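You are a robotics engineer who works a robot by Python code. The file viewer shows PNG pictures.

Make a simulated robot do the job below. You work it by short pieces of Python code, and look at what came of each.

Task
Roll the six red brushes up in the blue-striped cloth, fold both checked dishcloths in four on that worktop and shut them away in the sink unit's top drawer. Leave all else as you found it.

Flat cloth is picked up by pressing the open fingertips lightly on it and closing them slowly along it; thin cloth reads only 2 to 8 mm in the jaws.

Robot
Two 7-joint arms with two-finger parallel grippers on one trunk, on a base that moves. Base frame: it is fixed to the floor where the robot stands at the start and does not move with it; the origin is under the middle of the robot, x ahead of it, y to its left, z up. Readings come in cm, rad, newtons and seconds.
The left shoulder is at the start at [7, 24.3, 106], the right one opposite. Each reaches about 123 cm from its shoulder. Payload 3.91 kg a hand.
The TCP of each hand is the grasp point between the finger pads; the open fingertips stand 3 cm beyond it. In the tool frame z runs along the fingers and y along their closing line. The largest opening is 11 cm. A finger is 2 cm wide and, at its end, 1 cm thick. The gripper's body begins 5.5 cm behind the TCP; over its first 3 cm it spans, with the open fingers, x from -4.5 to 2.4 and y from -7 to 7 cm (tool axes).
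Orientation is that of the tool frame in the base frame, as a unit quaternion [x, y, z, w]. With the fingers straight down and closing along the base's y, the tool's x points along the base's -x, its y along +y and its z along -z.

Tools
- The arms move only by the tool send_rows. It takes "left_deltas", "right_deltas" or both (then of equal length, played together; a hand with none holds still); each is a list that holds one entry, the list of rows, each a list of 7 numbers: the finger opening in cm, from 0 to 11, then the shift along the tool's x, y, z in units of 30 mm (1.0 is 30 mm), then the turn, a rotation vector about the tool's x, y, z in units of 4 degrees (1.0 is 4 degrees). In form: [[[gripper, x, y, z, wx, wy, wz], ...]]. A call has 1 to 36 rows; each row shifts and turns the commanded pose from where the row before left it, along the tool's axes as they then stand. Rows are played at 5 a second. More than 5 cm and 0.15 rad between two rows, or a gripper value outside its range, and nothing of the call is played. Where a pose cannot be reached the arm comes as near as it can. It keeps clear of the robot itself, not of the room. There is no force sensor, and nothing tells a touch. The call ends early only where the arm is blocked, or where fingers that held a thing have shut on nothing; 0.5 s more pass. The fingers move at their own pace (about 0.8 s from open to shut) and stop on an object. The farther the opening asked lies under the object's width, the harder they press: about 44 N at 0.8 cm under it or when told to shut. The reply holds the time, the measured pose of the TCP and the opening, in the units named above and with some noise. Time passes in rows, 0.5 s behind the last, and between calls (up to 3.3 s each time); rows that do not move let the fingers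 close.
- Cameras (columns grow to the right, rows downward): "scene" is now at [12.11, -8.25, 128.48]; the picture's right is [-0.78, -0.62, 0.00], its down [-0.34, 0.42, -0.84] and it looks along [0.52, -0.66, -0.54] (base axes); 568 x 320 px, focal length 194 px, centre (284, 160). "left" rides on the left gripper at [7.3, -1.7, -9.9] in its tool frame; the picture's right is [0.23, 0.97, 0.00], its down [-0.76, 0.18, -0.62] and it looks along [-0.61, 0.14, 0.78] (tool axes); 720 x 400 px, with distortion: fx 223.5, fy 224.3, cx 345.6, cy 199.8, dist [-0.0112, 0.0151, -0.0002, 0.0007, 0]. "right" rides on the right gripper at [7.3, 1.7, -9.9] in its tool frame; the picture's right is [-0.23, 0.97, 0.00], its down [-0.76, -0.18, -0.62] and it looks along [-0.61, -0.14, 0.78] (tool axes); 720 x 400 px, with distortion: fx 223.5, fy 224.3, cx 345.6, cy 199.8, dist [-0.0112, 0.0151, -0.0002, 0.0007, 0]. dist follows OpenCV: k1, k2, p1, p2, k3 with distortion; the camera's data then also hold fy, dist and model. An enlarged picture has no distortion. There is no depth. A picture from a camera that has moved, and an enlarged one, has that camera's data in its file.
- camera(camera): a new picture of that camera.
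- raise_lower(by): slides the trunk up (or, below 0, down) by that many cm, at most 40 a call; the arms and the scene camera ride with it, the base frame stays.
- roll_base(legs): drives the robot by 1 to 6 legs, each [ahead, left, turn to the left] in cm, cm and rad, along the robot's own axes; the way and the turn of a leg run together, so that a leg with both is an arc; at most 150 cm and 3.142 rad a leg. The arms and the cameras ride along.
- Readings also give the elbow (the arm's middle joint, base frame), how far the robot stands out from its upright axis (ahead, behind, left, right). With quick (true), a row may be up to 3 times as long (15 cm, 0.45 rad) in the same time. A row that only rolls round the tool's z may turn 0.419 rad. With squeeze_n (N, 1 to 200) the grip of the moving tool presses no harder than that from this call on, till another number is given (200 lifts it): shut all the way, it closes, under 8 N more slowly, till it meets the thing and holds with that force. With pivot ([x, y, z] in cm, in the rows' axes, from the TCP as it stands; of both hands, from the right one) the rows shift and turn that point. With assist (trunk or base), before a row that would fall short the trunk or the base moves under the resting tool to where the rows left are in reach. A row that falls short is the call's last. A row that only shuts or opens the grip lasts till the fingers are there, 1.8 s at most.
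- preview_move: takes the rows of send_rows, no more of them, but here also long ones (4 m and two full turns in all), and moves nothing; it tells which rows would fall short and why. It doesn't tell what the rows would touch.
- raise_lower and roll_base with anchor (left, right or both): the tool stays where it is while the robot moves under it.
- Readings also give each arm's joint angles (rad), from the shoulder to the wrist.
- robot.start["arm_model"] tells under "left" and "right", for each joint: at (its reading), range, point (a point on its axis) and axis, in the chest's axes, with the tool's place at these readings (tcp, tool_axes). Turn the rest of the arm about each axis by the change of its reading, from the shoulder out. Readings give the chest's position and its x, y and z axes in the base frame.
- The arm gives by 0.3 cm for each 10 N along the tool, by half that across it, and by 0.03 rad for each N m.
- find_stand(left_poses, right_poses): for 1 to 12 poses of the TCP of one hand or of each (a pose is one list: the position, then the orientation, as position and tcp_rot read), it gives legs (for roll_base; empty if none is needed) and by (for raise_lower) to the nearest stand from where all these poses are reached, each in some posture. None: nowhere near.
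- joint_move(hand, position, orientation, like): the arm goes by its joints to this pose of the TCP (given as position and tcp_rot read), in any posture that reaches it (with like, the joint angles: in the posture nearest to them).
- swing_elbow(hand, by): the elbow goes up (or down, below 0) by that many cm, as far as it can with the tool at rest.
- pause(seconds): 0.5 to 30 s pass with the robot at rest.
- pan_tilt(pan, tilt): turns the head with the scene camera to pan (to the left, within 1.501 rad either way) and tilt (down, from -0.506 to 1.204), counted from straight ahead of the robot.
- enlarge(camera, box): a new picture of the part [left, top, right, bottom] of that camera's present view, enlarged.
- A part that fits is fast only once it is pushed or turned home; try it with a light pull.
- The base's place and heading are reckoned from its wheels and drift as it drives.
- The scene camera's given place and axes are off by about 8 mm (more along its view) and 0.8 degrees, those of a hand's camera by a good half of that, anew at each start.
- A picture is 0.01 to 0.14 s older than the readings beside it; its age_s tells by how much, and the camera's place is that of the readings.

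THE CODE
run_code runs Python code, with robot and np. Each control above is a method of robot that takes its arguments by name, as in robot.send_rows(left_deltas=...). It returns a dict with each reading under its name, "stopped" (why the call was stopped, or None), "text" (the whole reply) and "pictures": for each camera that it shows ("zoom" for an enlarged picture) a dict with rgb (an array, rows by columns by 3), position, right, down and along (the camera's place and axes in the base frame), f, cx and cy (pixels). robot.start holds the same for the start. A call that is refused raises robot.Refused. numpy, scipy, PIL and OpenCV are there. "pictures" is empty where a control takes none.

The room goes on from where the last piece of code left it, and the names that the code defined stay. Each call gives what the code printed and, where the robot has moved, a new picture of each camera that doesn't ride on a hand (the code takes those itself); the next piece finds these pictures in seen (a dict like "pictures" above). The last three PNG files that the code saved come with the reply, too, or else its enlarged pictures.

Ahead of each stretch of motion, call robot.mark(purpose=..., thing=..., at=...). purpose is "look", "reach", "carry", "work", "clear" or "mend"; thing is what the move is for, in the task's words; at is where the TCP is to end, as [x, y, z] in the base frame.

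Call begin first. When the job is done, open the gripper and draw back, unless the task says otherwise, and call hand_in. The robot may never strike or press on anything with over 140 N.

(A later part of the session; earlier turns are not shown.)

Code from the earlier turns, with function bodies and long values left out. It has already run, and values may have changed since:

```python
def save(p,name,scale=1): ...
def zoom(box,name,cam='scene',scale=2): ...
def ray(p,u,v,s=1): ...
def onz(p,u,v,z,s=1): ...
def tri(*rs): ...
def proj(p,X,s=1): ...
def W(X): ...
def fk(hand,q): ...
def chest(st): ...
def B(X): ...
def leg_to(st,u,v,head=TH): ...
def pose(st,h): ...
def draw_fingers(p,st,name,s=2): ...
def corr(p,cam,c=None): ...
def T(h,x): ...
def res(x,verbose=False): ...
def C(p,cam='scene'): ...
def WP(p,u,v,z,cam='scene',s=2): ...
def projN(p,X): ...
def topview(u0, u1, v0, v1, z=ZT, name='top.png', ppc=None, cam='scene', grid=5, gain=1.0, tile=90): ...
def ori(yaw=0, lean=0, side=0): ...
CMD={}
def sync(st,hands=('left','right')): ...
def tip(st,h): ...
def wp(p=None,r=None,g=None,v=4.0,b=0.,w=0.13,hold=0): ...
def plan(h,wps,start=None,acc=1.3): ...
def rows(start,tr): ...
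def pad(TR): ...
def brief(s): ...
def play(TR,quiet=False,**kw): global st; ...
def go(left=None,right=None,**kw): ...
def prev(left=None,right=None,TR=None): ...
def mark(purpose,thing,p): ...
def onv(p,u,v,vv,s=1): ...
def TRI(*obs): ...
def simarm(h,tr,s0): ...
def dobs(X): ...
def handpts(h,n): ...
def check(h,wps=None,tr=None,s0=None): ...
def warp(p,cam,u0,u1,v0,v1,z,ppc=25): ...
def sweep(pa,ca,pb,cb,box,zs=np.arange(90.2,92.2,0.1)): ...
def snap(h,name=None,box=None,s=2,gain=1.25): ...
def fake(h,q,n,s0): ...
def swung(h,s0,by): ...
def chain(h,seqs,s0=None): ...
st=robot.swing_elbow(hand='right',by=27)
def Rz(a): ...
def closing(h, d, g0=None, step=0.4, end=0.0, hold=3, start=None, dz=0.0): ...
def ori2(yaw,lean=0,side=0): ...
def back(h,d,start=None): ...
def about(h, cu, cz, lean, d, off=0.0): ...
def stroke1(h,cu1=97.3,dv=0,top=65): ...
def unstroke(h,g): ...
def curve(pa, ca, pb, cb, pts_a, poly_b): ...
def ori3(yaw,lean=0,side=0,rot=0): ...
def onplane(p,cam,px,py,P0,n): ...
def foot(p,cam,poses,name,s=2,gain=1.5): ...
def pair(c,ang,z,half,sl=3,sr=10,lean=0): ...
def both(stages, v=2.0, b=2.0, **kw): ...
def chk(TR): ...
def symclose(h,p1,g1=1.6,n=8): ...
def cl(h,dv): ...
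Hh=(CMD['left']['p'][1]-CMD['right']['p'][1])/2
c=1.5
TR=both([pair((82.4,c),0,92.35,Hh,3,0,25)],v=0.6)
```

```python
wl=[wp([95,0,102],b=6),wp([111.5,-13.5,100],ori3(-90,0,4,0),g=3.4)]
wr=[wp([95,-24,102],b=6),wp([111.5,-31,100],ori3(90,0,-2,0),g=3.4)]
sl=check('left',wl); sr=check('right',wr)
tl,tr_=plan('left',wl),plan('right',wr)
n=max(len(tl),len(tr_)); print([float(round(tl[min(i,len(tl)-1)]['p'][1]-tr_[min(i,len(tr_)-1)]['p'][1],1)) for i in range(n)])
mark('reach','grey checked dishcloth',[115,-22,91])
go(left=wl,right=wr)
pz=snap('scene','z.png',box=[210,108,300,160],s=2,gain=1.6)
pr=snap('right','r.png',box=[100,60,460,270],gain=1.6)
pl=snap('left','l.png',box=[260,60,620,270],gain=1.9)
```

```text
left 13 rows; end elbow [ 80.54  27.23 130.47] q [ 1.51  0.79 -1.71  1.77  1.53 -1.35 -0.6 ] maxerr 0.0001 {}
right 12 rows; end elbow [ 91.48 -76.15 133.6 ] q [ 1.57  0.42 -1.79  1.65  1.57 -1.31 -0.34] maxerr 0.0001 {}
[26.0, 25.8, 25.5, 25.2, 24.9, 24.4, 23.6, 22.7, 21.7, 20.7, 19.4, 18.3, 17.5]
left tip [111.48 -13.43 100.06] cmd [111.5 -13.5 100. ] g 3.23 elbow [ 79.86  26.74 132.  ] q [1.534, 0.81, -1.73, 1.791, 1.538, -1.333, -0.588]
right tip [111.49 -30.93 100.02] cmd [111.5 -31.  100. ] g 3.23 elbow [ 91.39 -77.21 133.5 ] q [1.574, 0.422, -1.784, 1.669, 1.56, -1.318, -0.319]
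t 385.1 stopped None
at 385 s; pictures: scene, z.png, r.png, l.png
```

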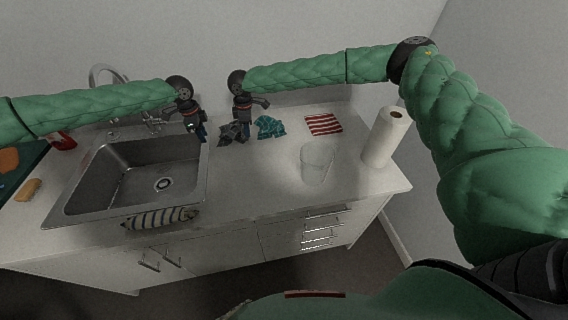

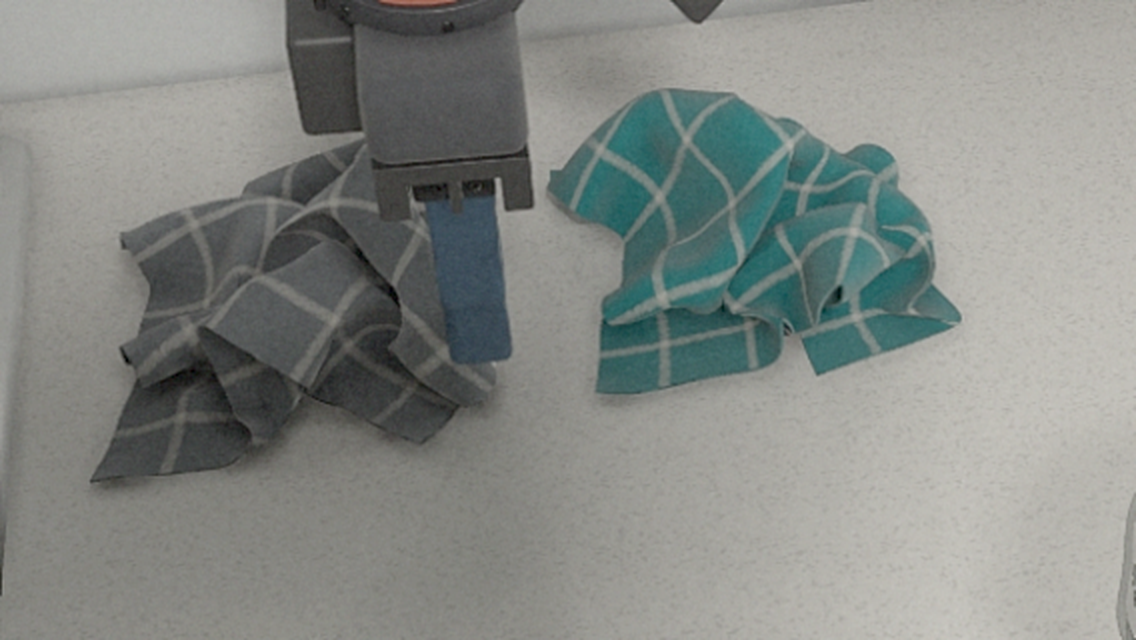

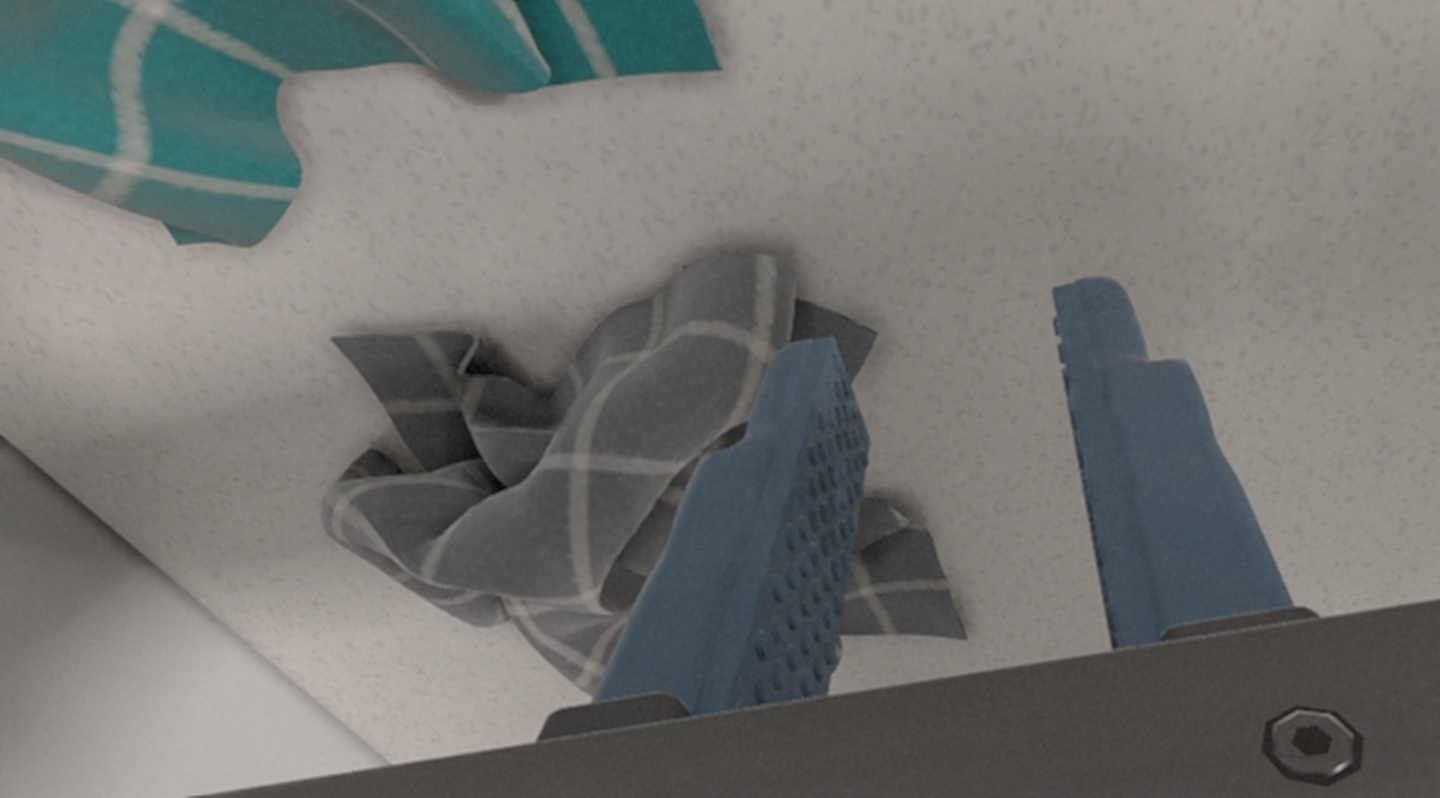

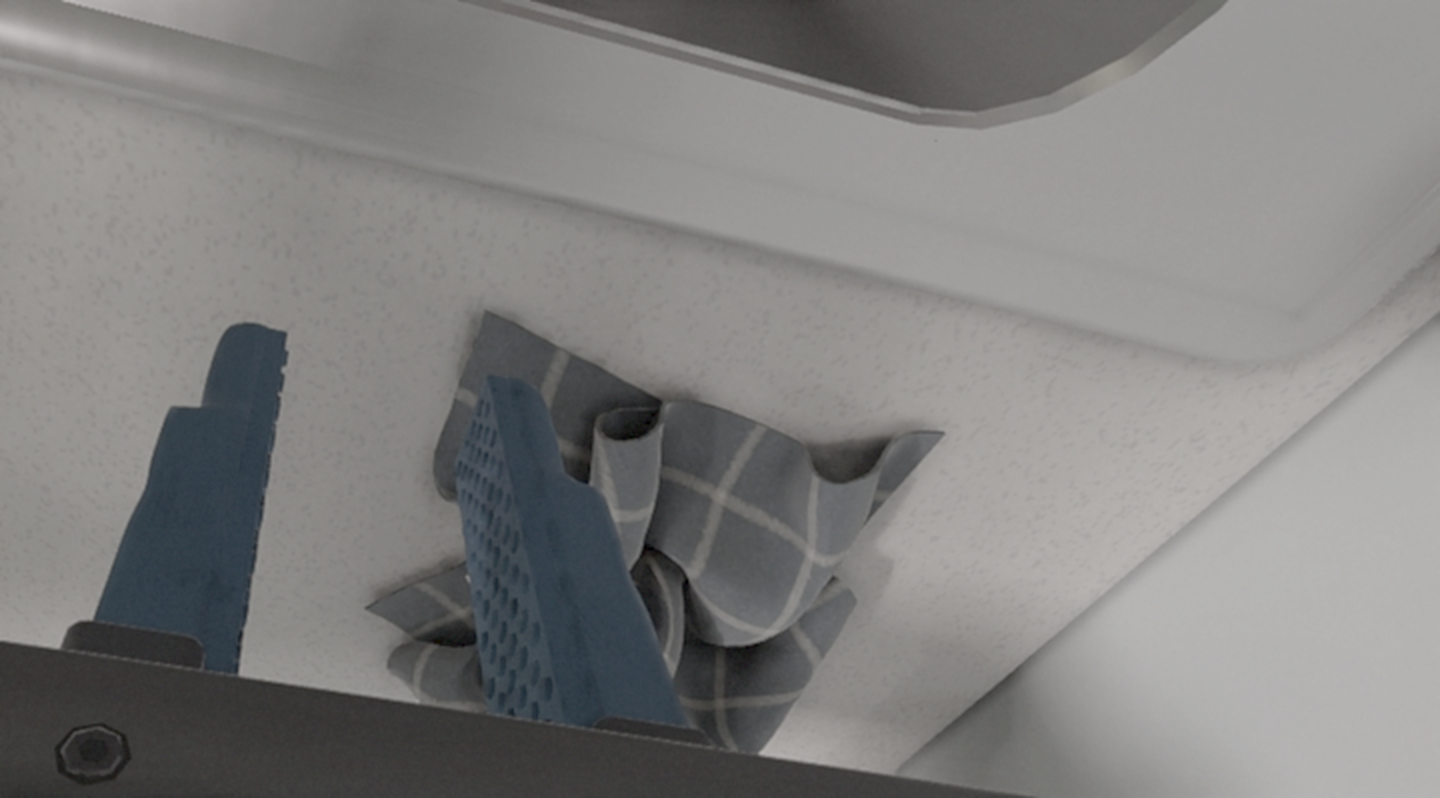

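```python
for nm,a,b in (('A',(91,481),(486,311)),('A near line',(168,472),(458,395)),('A left line',(120,421),(563,349)),('B',(420,443),(366,608)),('D',(121,247),(944,433))):
    print(nm,TRI(('scene',pz,*a),('left',pl,*b)))
print('B',TRI(('scene',pz,420,443),('right',pr,878,332)),'A',TRI(('scene',pz,91,481),('right',pr,966,639)))
print('C',np.round(WP(pr,332,338,91.1,'right'),1))
for nm,px,py in (('A',91,481),('An',168,472),('An2',236,463),('Ax',182,415),('Al',120,421),('B',420,443),('Br',458,404),('Bl',376,423),('Bl2',312,395),
   ('tA',596,392),('tA1',664,387),('tA2',754,368),('tAl',600,357),('tB',818,375),('tB1',876,354),('tB2',960,321),('tBl',803,336),('tD',547,190)):
    print(nm,np.round(WP(pz,px,py,91.1),1))
pz2=snap('scene','z.png',box=[214,126,254,150],s=2,gain=1.9)
pr2=snap('right','r.png',box=[270,110,370,240],gain=1.9)
pl2=snap('left','l.png',box=[335,130,455,240],gain=2.2)
```

```text
A (array([114.81, -15.56,  91.4 ]), [0.07, 0.07])
A near line (array([114.91, -18.35,  91.29]), [0.08, 0.08])
A left line (array([117.49, -16.38,  91.45]), [0.25, 0.25])
B (array([114.39, -27.72,  91.56]), [0.05, 0.05])
D (array([129.23, -16.04,  91.11]), [0.31, 0.31])
B (array([114.39, -27.7 ,  91.5 ]), [0.0, 0.0]) A (array([114.87, -15.47,  91.35]), [0.06, 0.06])
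C [128.6 -30.7  91.1]
A [115.1 -15.4  91.1]
An [115.  -18.3  91.1]
An2 [115.  -20.8  91.1]
Ax [118.1 -18.7  91.1]
Al [118.2 -16.4  91.1]
B [114.8 -27.7  91.1]
Br [116.7 -29.2  91.1]
Bl [116.2 -26.   91.1]
Bl2 [118.3 -23.7  91.1]
tA [116.4 -34.5  91.1]
tA1 [116.2 -37.1  91.1]
tA2 [116.6 -40.7  91.1]
tAl [118.4 -34.8  91.1]
tB [115.7 -43.1  91.1]
tB1 [116.5 -45.5  91.1]
tB2 [117.8 -49.1  91.1]
tBl [118.1 -42.8  91.1]
tD [129.2 -33.6  91.1]
at 385 s; pictures: z.png, r.png, l.png
```

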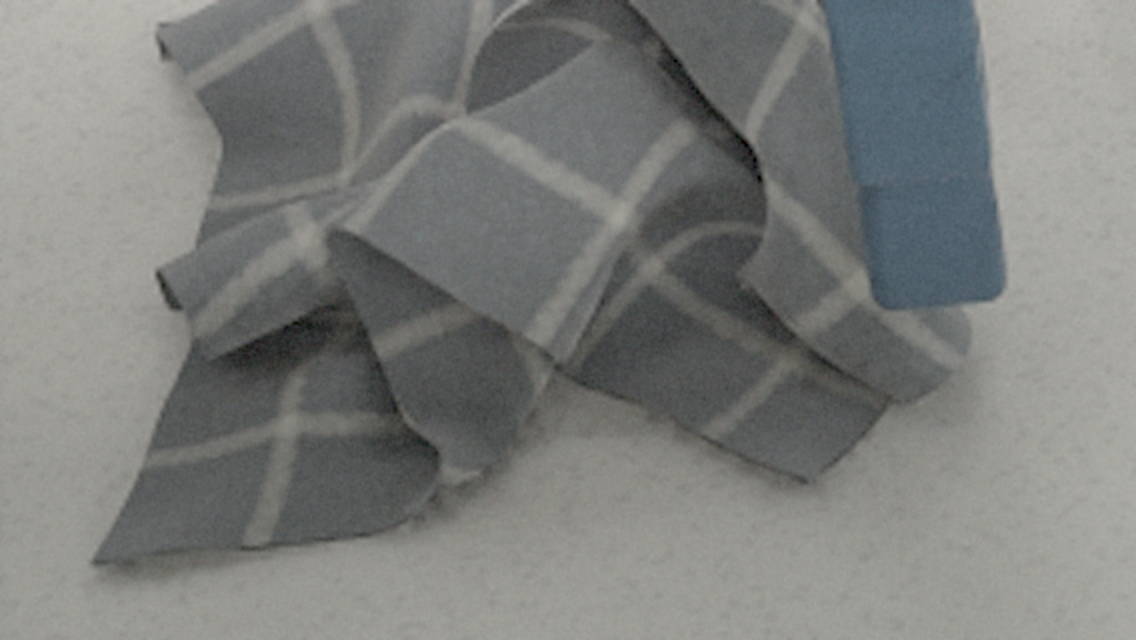

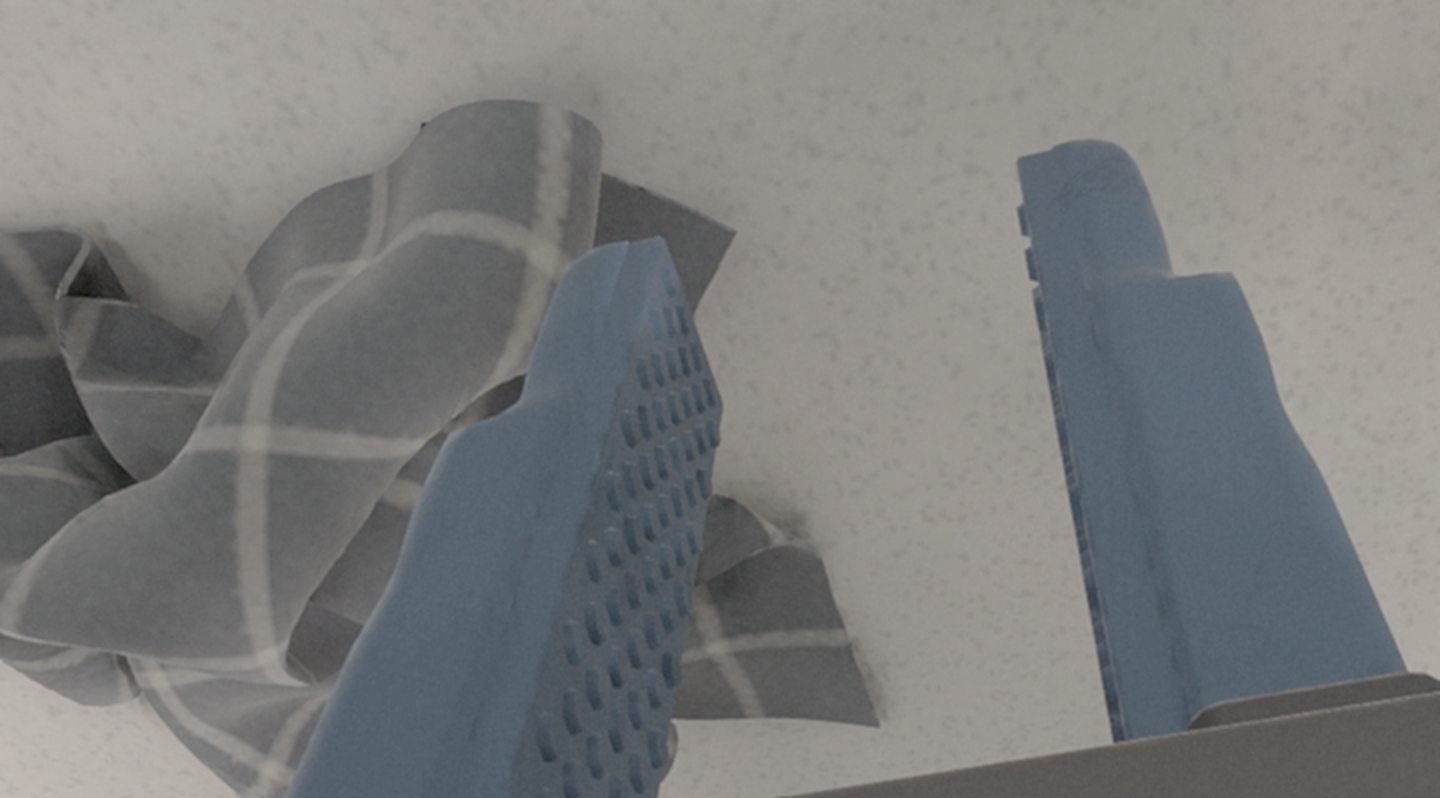

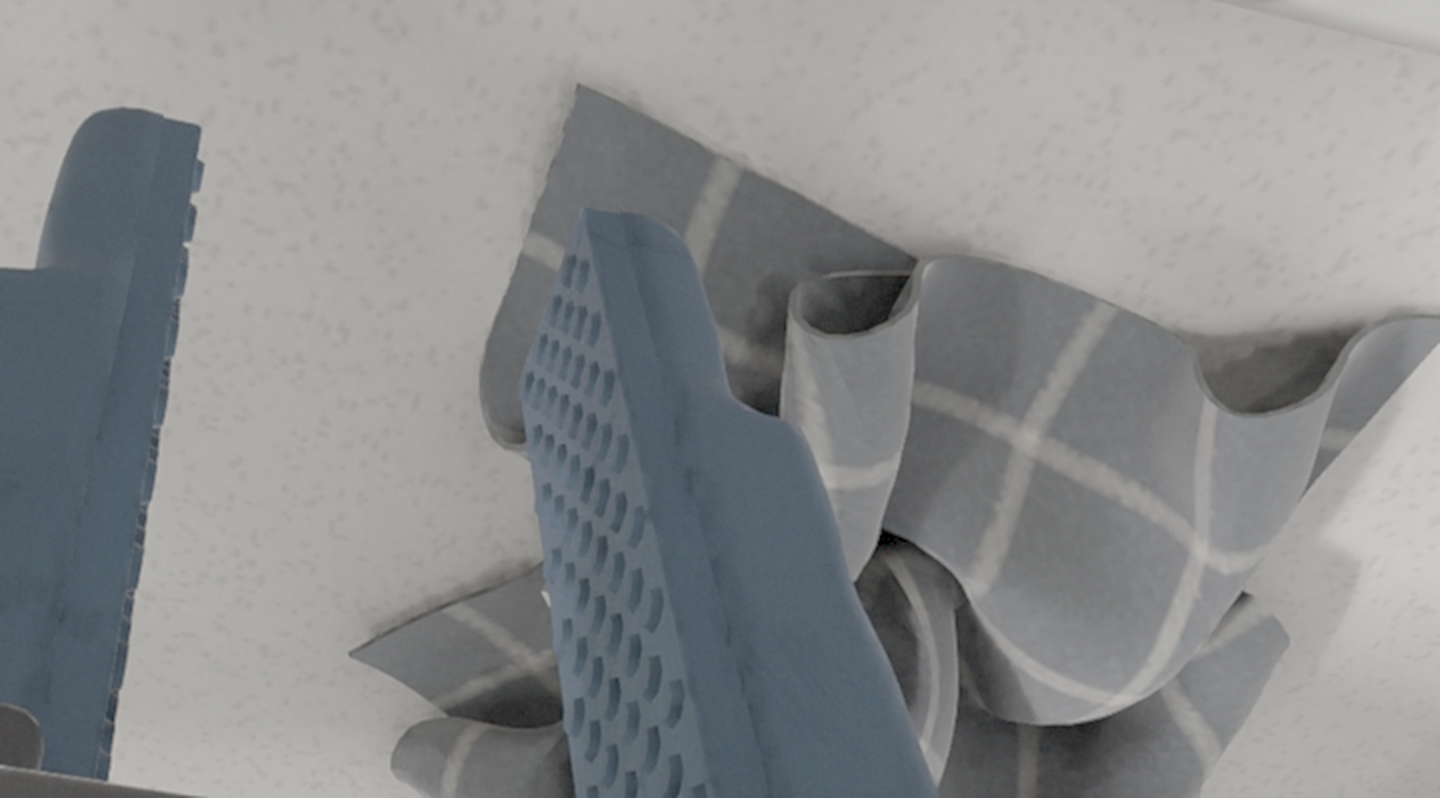

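```python
print('fold pt',TRI(('scene',pz2,892,403),('left',pl2,392,765)),TRI(('scene',pz2,805,333),('left',pl2,452,795)))
print('line',TRI(('scene',pz2,712,437),('left',pl2,450,606)),TRI(('scene',pz2,797,355),('left',pl2,535,662)))
A_=np.array([114.84,-15.52,91.0]); B_=np.array([114.39,-27.71,91.0])
dA=Rz(-45).apply([1,0,0]); dB=Rz(25).apply([1,0,0])
PA=A_+1.3*dA; PB=B_+1.15*dB+[0.1,0,0]
rA=ori3(-90,0,0,-45); rB=ori3(90,0,0,25)
foot(pz2,'scene',[(PA+[0,0,.2],rA,3.2),(PB+[0,0,.2],rB,2.9)],'z.png',gain=1.9)
foot(pl2,'left',[(PA+[0,0,.2],rA,3.2),(PB+[0,0,.2],rB,2.9)],'l.png',gain=2.1)
foot(pr2,'right',[(PA+[0,0,.2],rA,3.2),(PB+[0,0,.2],rB,2.9)],'r.png',gain=1.9)
```

```text
fold pt (array([115.49, -29.45,  92.39]), [0.31, 0.31]) (array([116.24, -28.21,  93.75]), [0.43, 0.43])
line (array([115.88, -26.12,  91.45]), [0.05, 0.05]) (array([118.05, -27.62,  91.1 ]), [0.0, 0.0])
at 385 s; pictures: z.png, l.png, r.png
```

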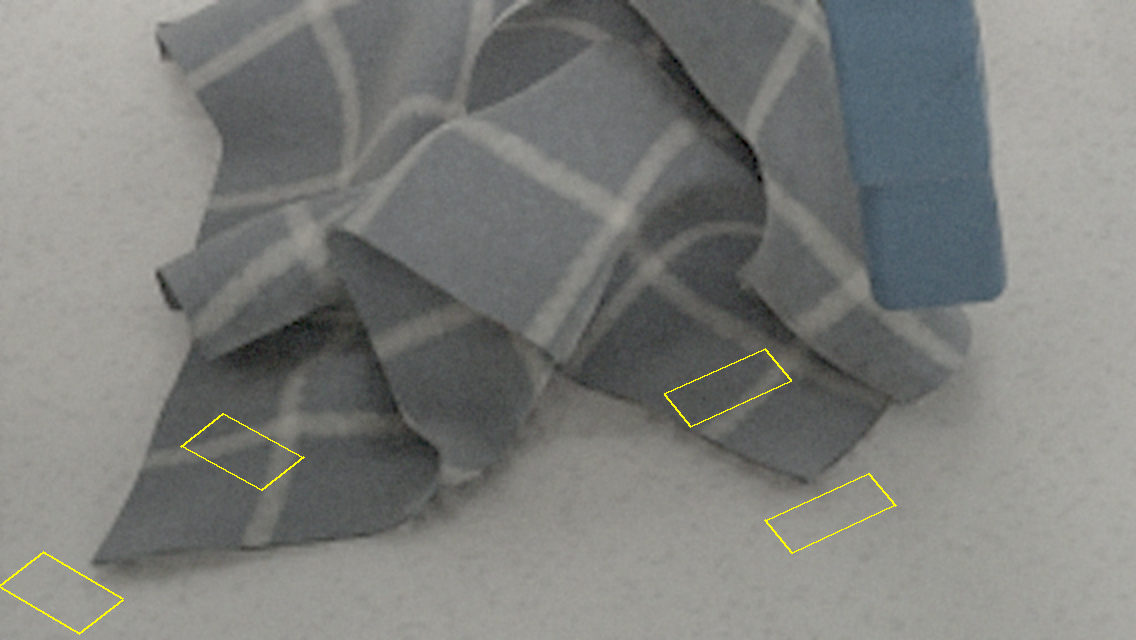

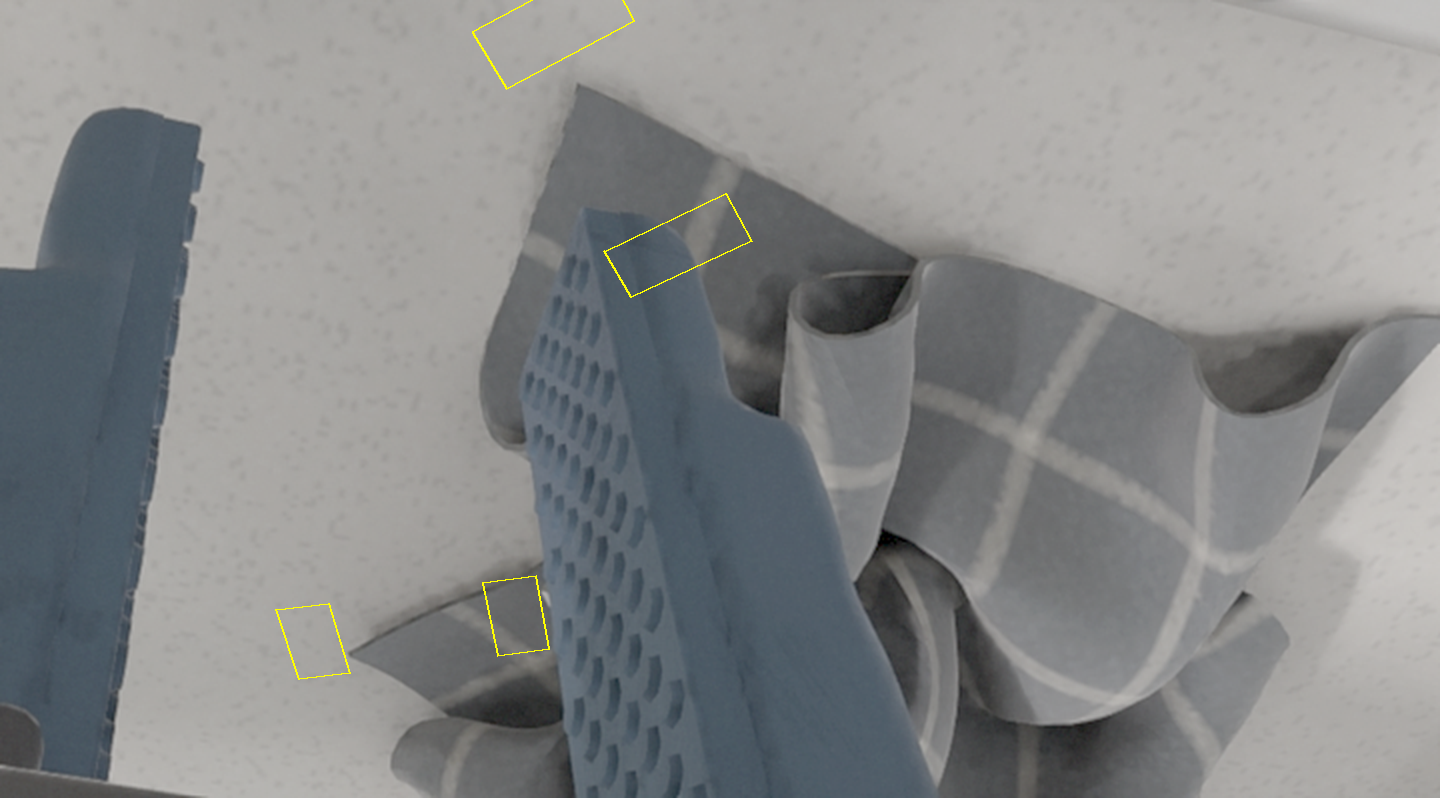

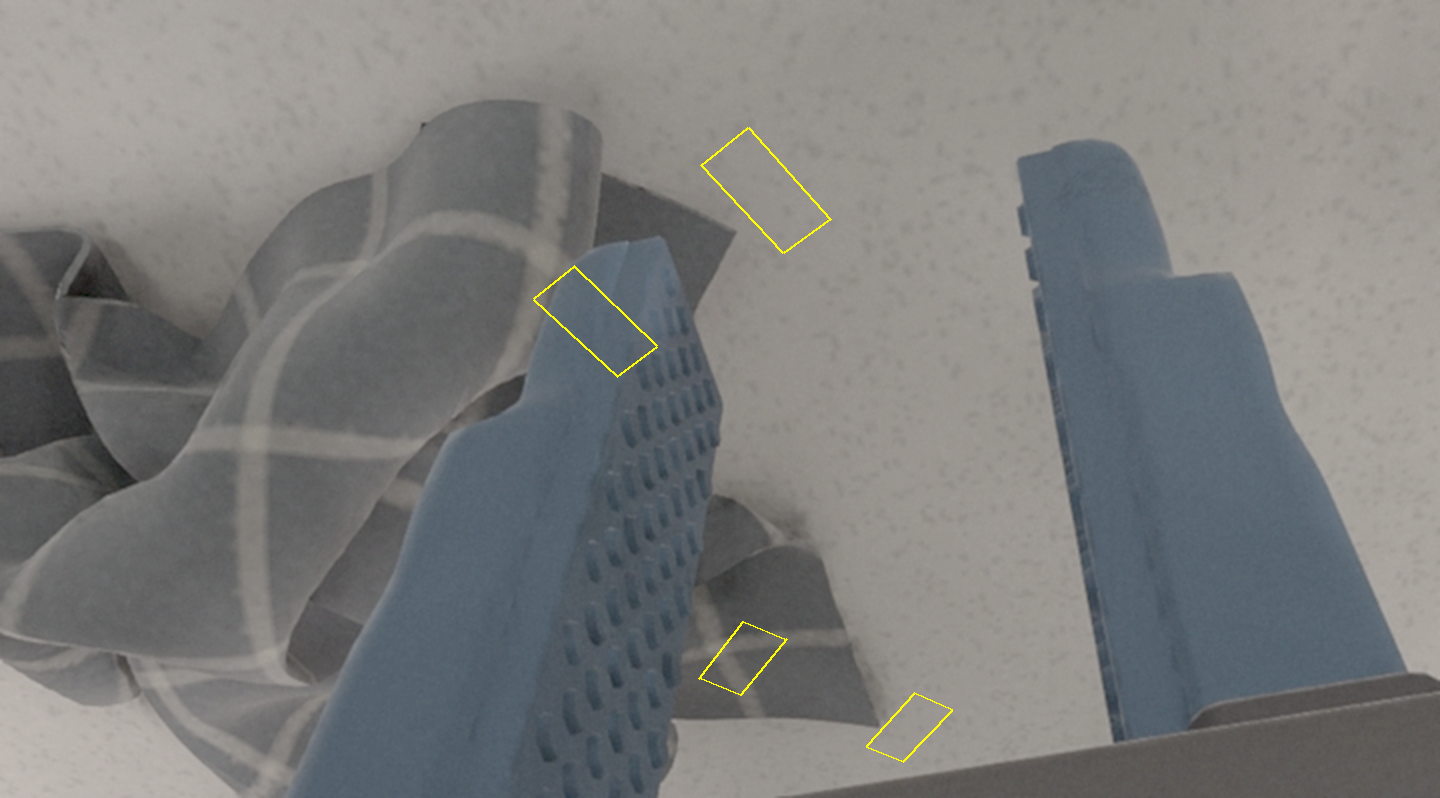

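```python
sync(st)
PB=np.array([115.5,-27.15,90.88])
wr=[wp(PB+[-1.6,0.2,4.5],rB,g=2.9,v=2.5,b=1.5),wp(PB+[-0.9,0.1,1.5],v=1.2,b=0.6),wp(PB+[0,0,1.0],v=0.8,b=0.3),wp(PB,v=0.6)]
check('right',wr)
go(right=wr,squeeze_n=25)
pr2=snap('right','r.png',box=[260,100,440,220],gain=1.9)
pl2=snap('left','l.png',box=[335,150,485,250],gain=2.2)
```

```text
right 11 rows; end elbow [ 93.78 -69.65 128.4 ] q [ 1.48  0.29 -1.83  1.46  1.52 -1.27 -0.81] maxerr 0.0001 {'arm-roll': 7.0}
left tip [111.42 -13.37 100.04] cmd [111.48 -13.43 100.06] g 3.23 elbow [ 79.95  26.78 131.8 ] q [1.534, 0.81, -1.73, 1.789, 1.538, -1.333, -0.59]
right tip [115.53 -27.17  91.25] cmd [115.5  -27.15  90.88] g 2.93 elbow [ 93.17 -70.29 128.9 ] q [1.496, 0.288, -1.84, 1.457, 1.515, -1.269, -0.813]
t 387.8 stopped None
at 388 s; pictures: scene, r.png, l.png
```

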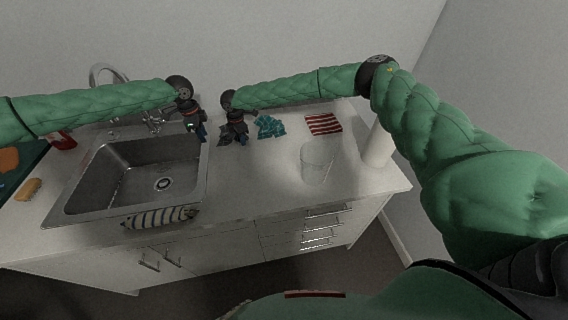

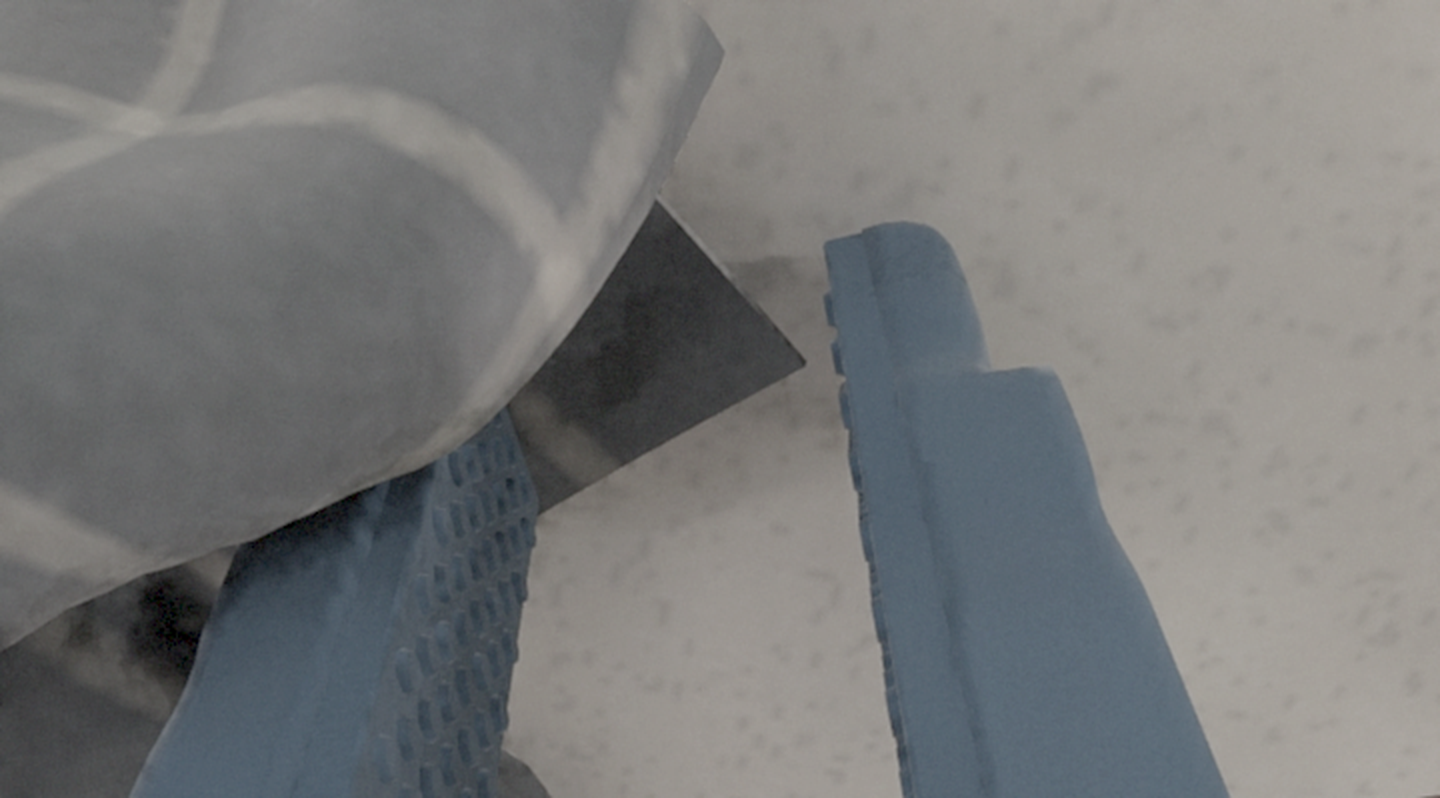

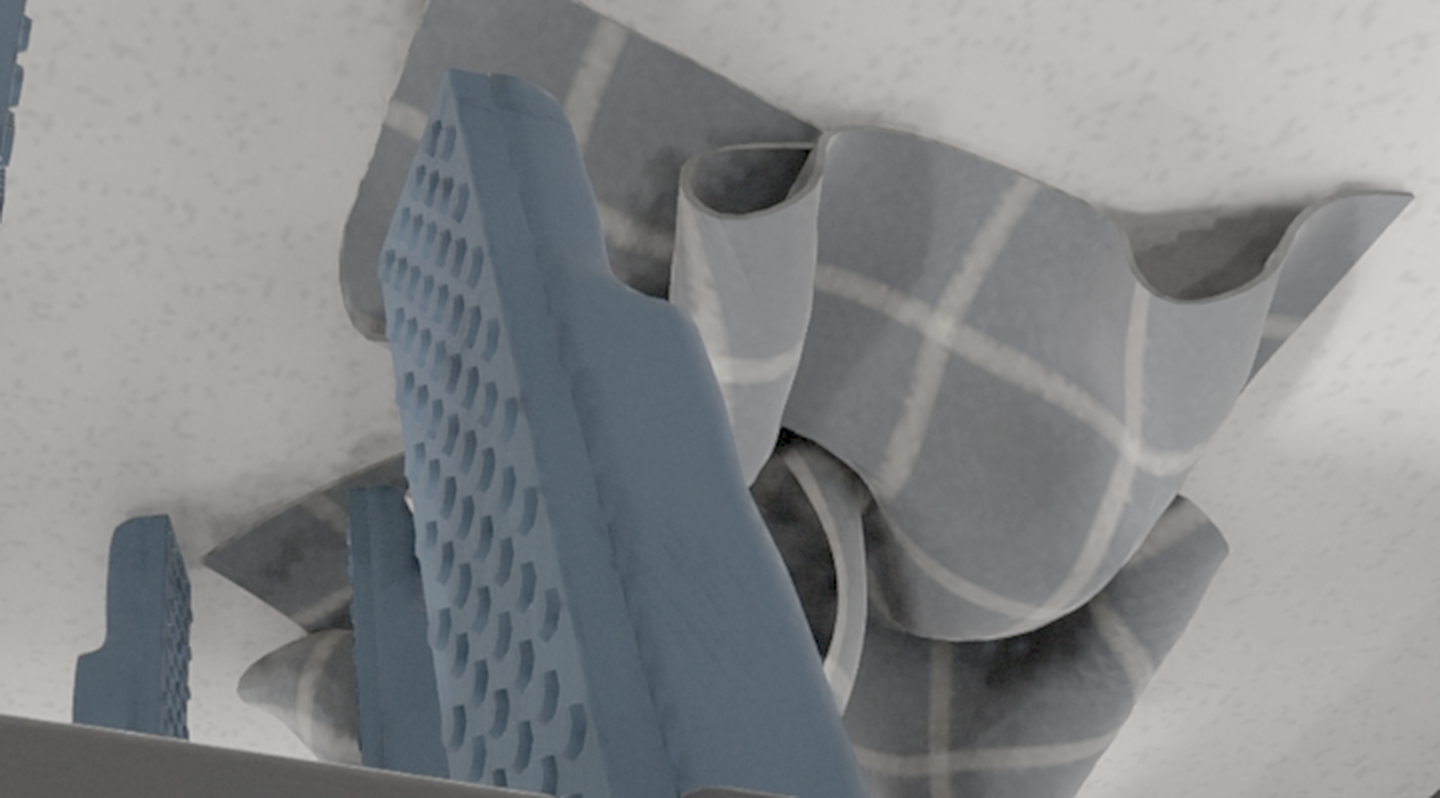

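```python
play({'right':closing('right',dB*0.6)})
p0=CMD['right']['p'].copy()
wr=[wp([114.6,-27.6,92.0],v=1.0,b=0.8),wp([110.5,-31.5,93.5],ori3(90,0,-3,35),v=1.5)]
wl=[wp(hold=2),wp([115.0,-15.7,95.5],ori3(-90,0,0,-45),g=3.2,v=2)]
check('right',wr); check('left',wl)
go(left=wl,right=wr)
pz2=snap('scene','z.png',box=[208,120,268,160],s=2,gain=1.9)
pr2=snap('right','r.png',box=[200,100,440,240],gain=1.9)
pl2=snap('left','l.png',box=[260,100,480,240],gain=2.2)
```

```text
left tip [111.47 -13.4  100.03] cmd [111.48 -13.43 100.06] g 3.23 elbow [ 79.99  26.69 131.8 ] q [1.534, 0.808, -1.73, 1.789, 1.538, -1.333, -0.59]
right tip [116.31 -26.82  91.25] cmd [116.23 -26.81  90.88] g 0.18 elbow [ 93.27 -69.49 128.7 ] q [1.492, 0.274, -1.834, 1.426, 1.524, -1.279, -0.836]
t 390.3 stopped None
right 7 rows; end elbow [ 91.84 -76.36 130.13] q [ 1.51  0.42 -1.82  1.64  1.54 -1.26 -0.95] maxerr 0.0001 {'arm-roll': 6.8}
left 10 rows; end elbow [ 84.29  22.69 129.97] q [ 1.51  0.7  -1.78  1.66  1.49 -1.33 -1.38] maxerr 0.0001 {}
left tip [115.   -15.65  95.52] cmd [115.  -15.7  95.5] g 3.23 elbow [ 83.54  22.32 130.7 ] q [1.511, 0.702, -1.78, 1.672, 1.489, -1.325, -1.375]
right tip [110.55 -31.56  93.47] cmd [110.5 -31.5  93.5] g 0.18 elbow [ 91.37 -76.89 130.3 ] q [1.515, 0.415, -1.829, 1.644, 1.529, -1.265, -0.939]
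t 392.8 stopped None
at 393 s; pictures: scene, z.png, r.png, l.png
```

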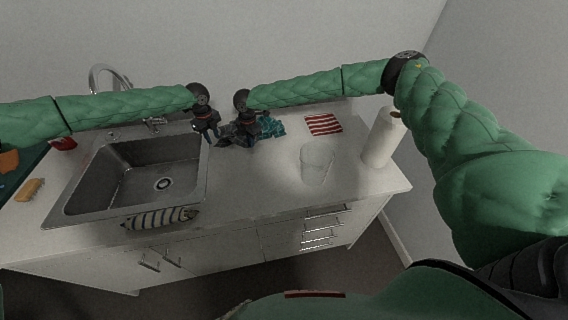

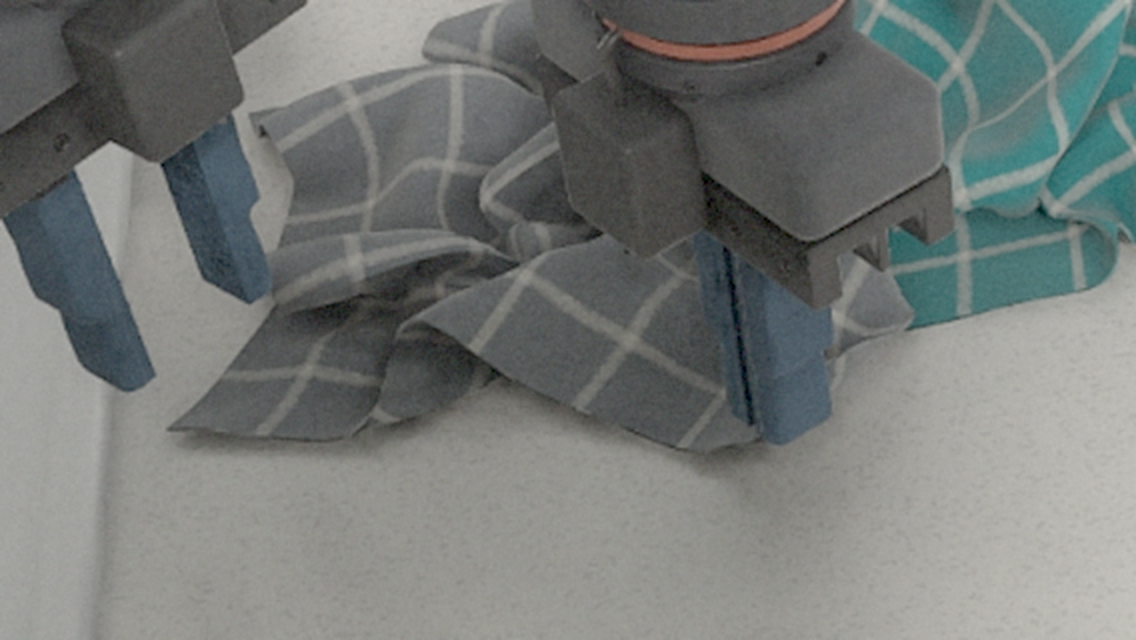

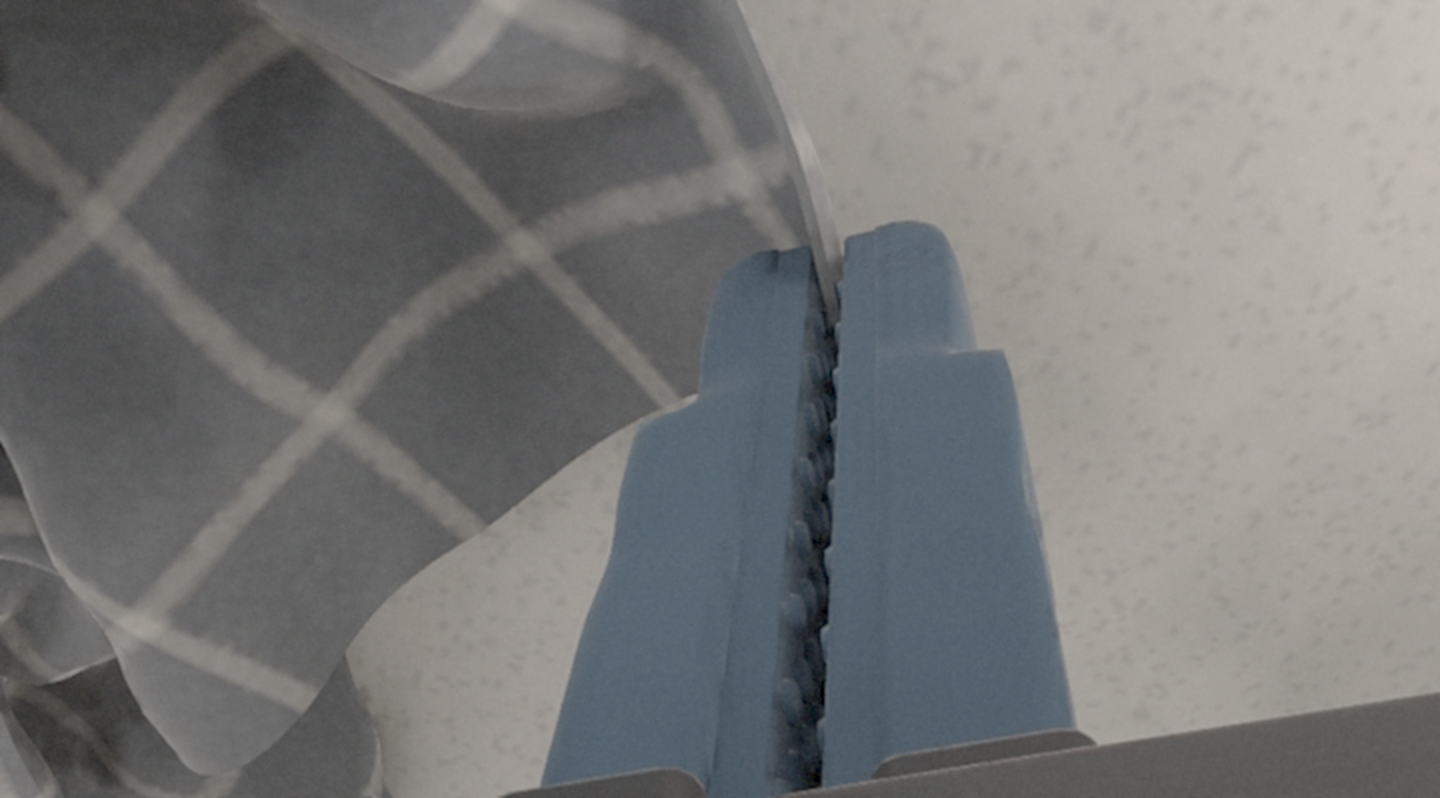

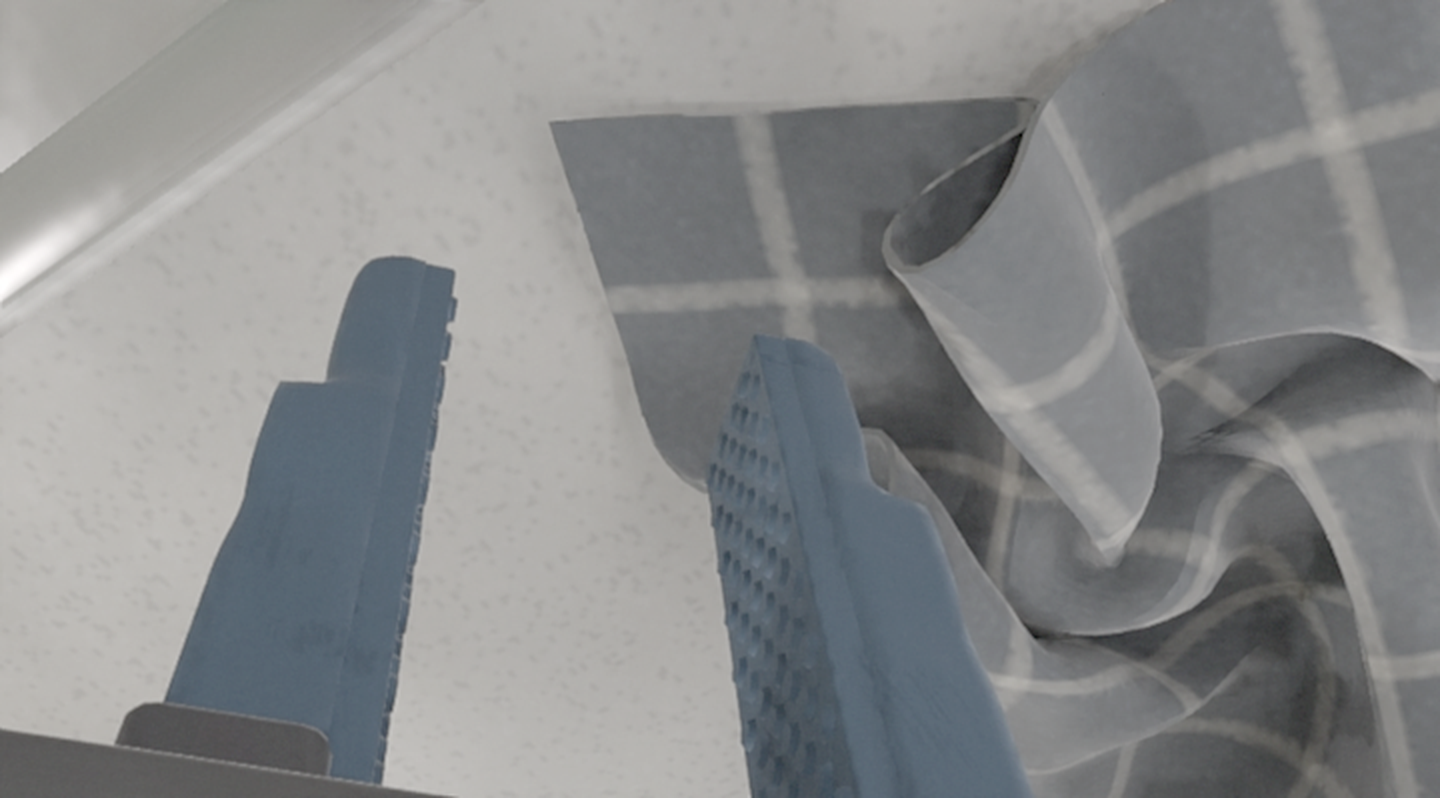

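```python
A_,e=TRI(('scene',pz2,168,430),('left',pl2,551,122)); An,e2=TRI(('scene',pz2,262,435),('left',pl2,610,300)); Al,e3=TRI(('scene',pz2,223,376),('left',pl2,750,114))
print(A_,e,An,e2,Al,e3)
e1=(An-A_)[:2]; e2=(Al-A_)[:2]; e1/=np.linalg.norm(e1); e2/=np.linalg.norm(e2); bis=(e1+e2)/np.linalg.norm(e1+e2); ang=np.degrees(np.arctan2(bis[1],bis[0])); print(ang)
ang=max(ang,-58); dA=Rz(ang).apply([1,0,0]); rA=ori3(-90,0,0,ang)
PA=np.array([A_[0],A_[1],90.88])+1.25*dA
sync(st,['left'])
foot(pl2,'left',[(PA+[0,0,.3],rA,3.0)],'l.png',gain=2.1)
go(left=[wp(PA+[0,0,2.2],rA,g=3.0,v=1.5,b=0.8),wp(PA,v=1.0)],quiet=True)
play({'left':closing('left',dA*0.8)})
pl2=snap('left','l2.png',box=[260,100,480,240],gain=2.2)
```

```text
[115.21 -14.16  91.44] [0.06, 0.06] [114.54 -16.81  91.4 ] [0.05, 0.05] [117.47 -15.54  91.2 ] [0.06, 0.06]
-67.75648453815326
left tip [116.55 -16.21  91.21] cmd [116.47 -16.17  90.88] g 0.0 elbow [ 84.58  20.59 128.6 ] q [1.468, 0.663, -1.798, 1.6, 1.466, -1.272, -1.632]
right tip [110.56 -31.56  93.45] cmd [110.5 -31.5  93.5] g 0.18 elbow [ 91.33 -76.8  130.2 ] q [1.515, 0.414, -1.829, 1.642, 1.529, -1.265, -0.941]
t 396.2 stopped None
at 396 s; pictures: scene, l.png, l2.png
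```

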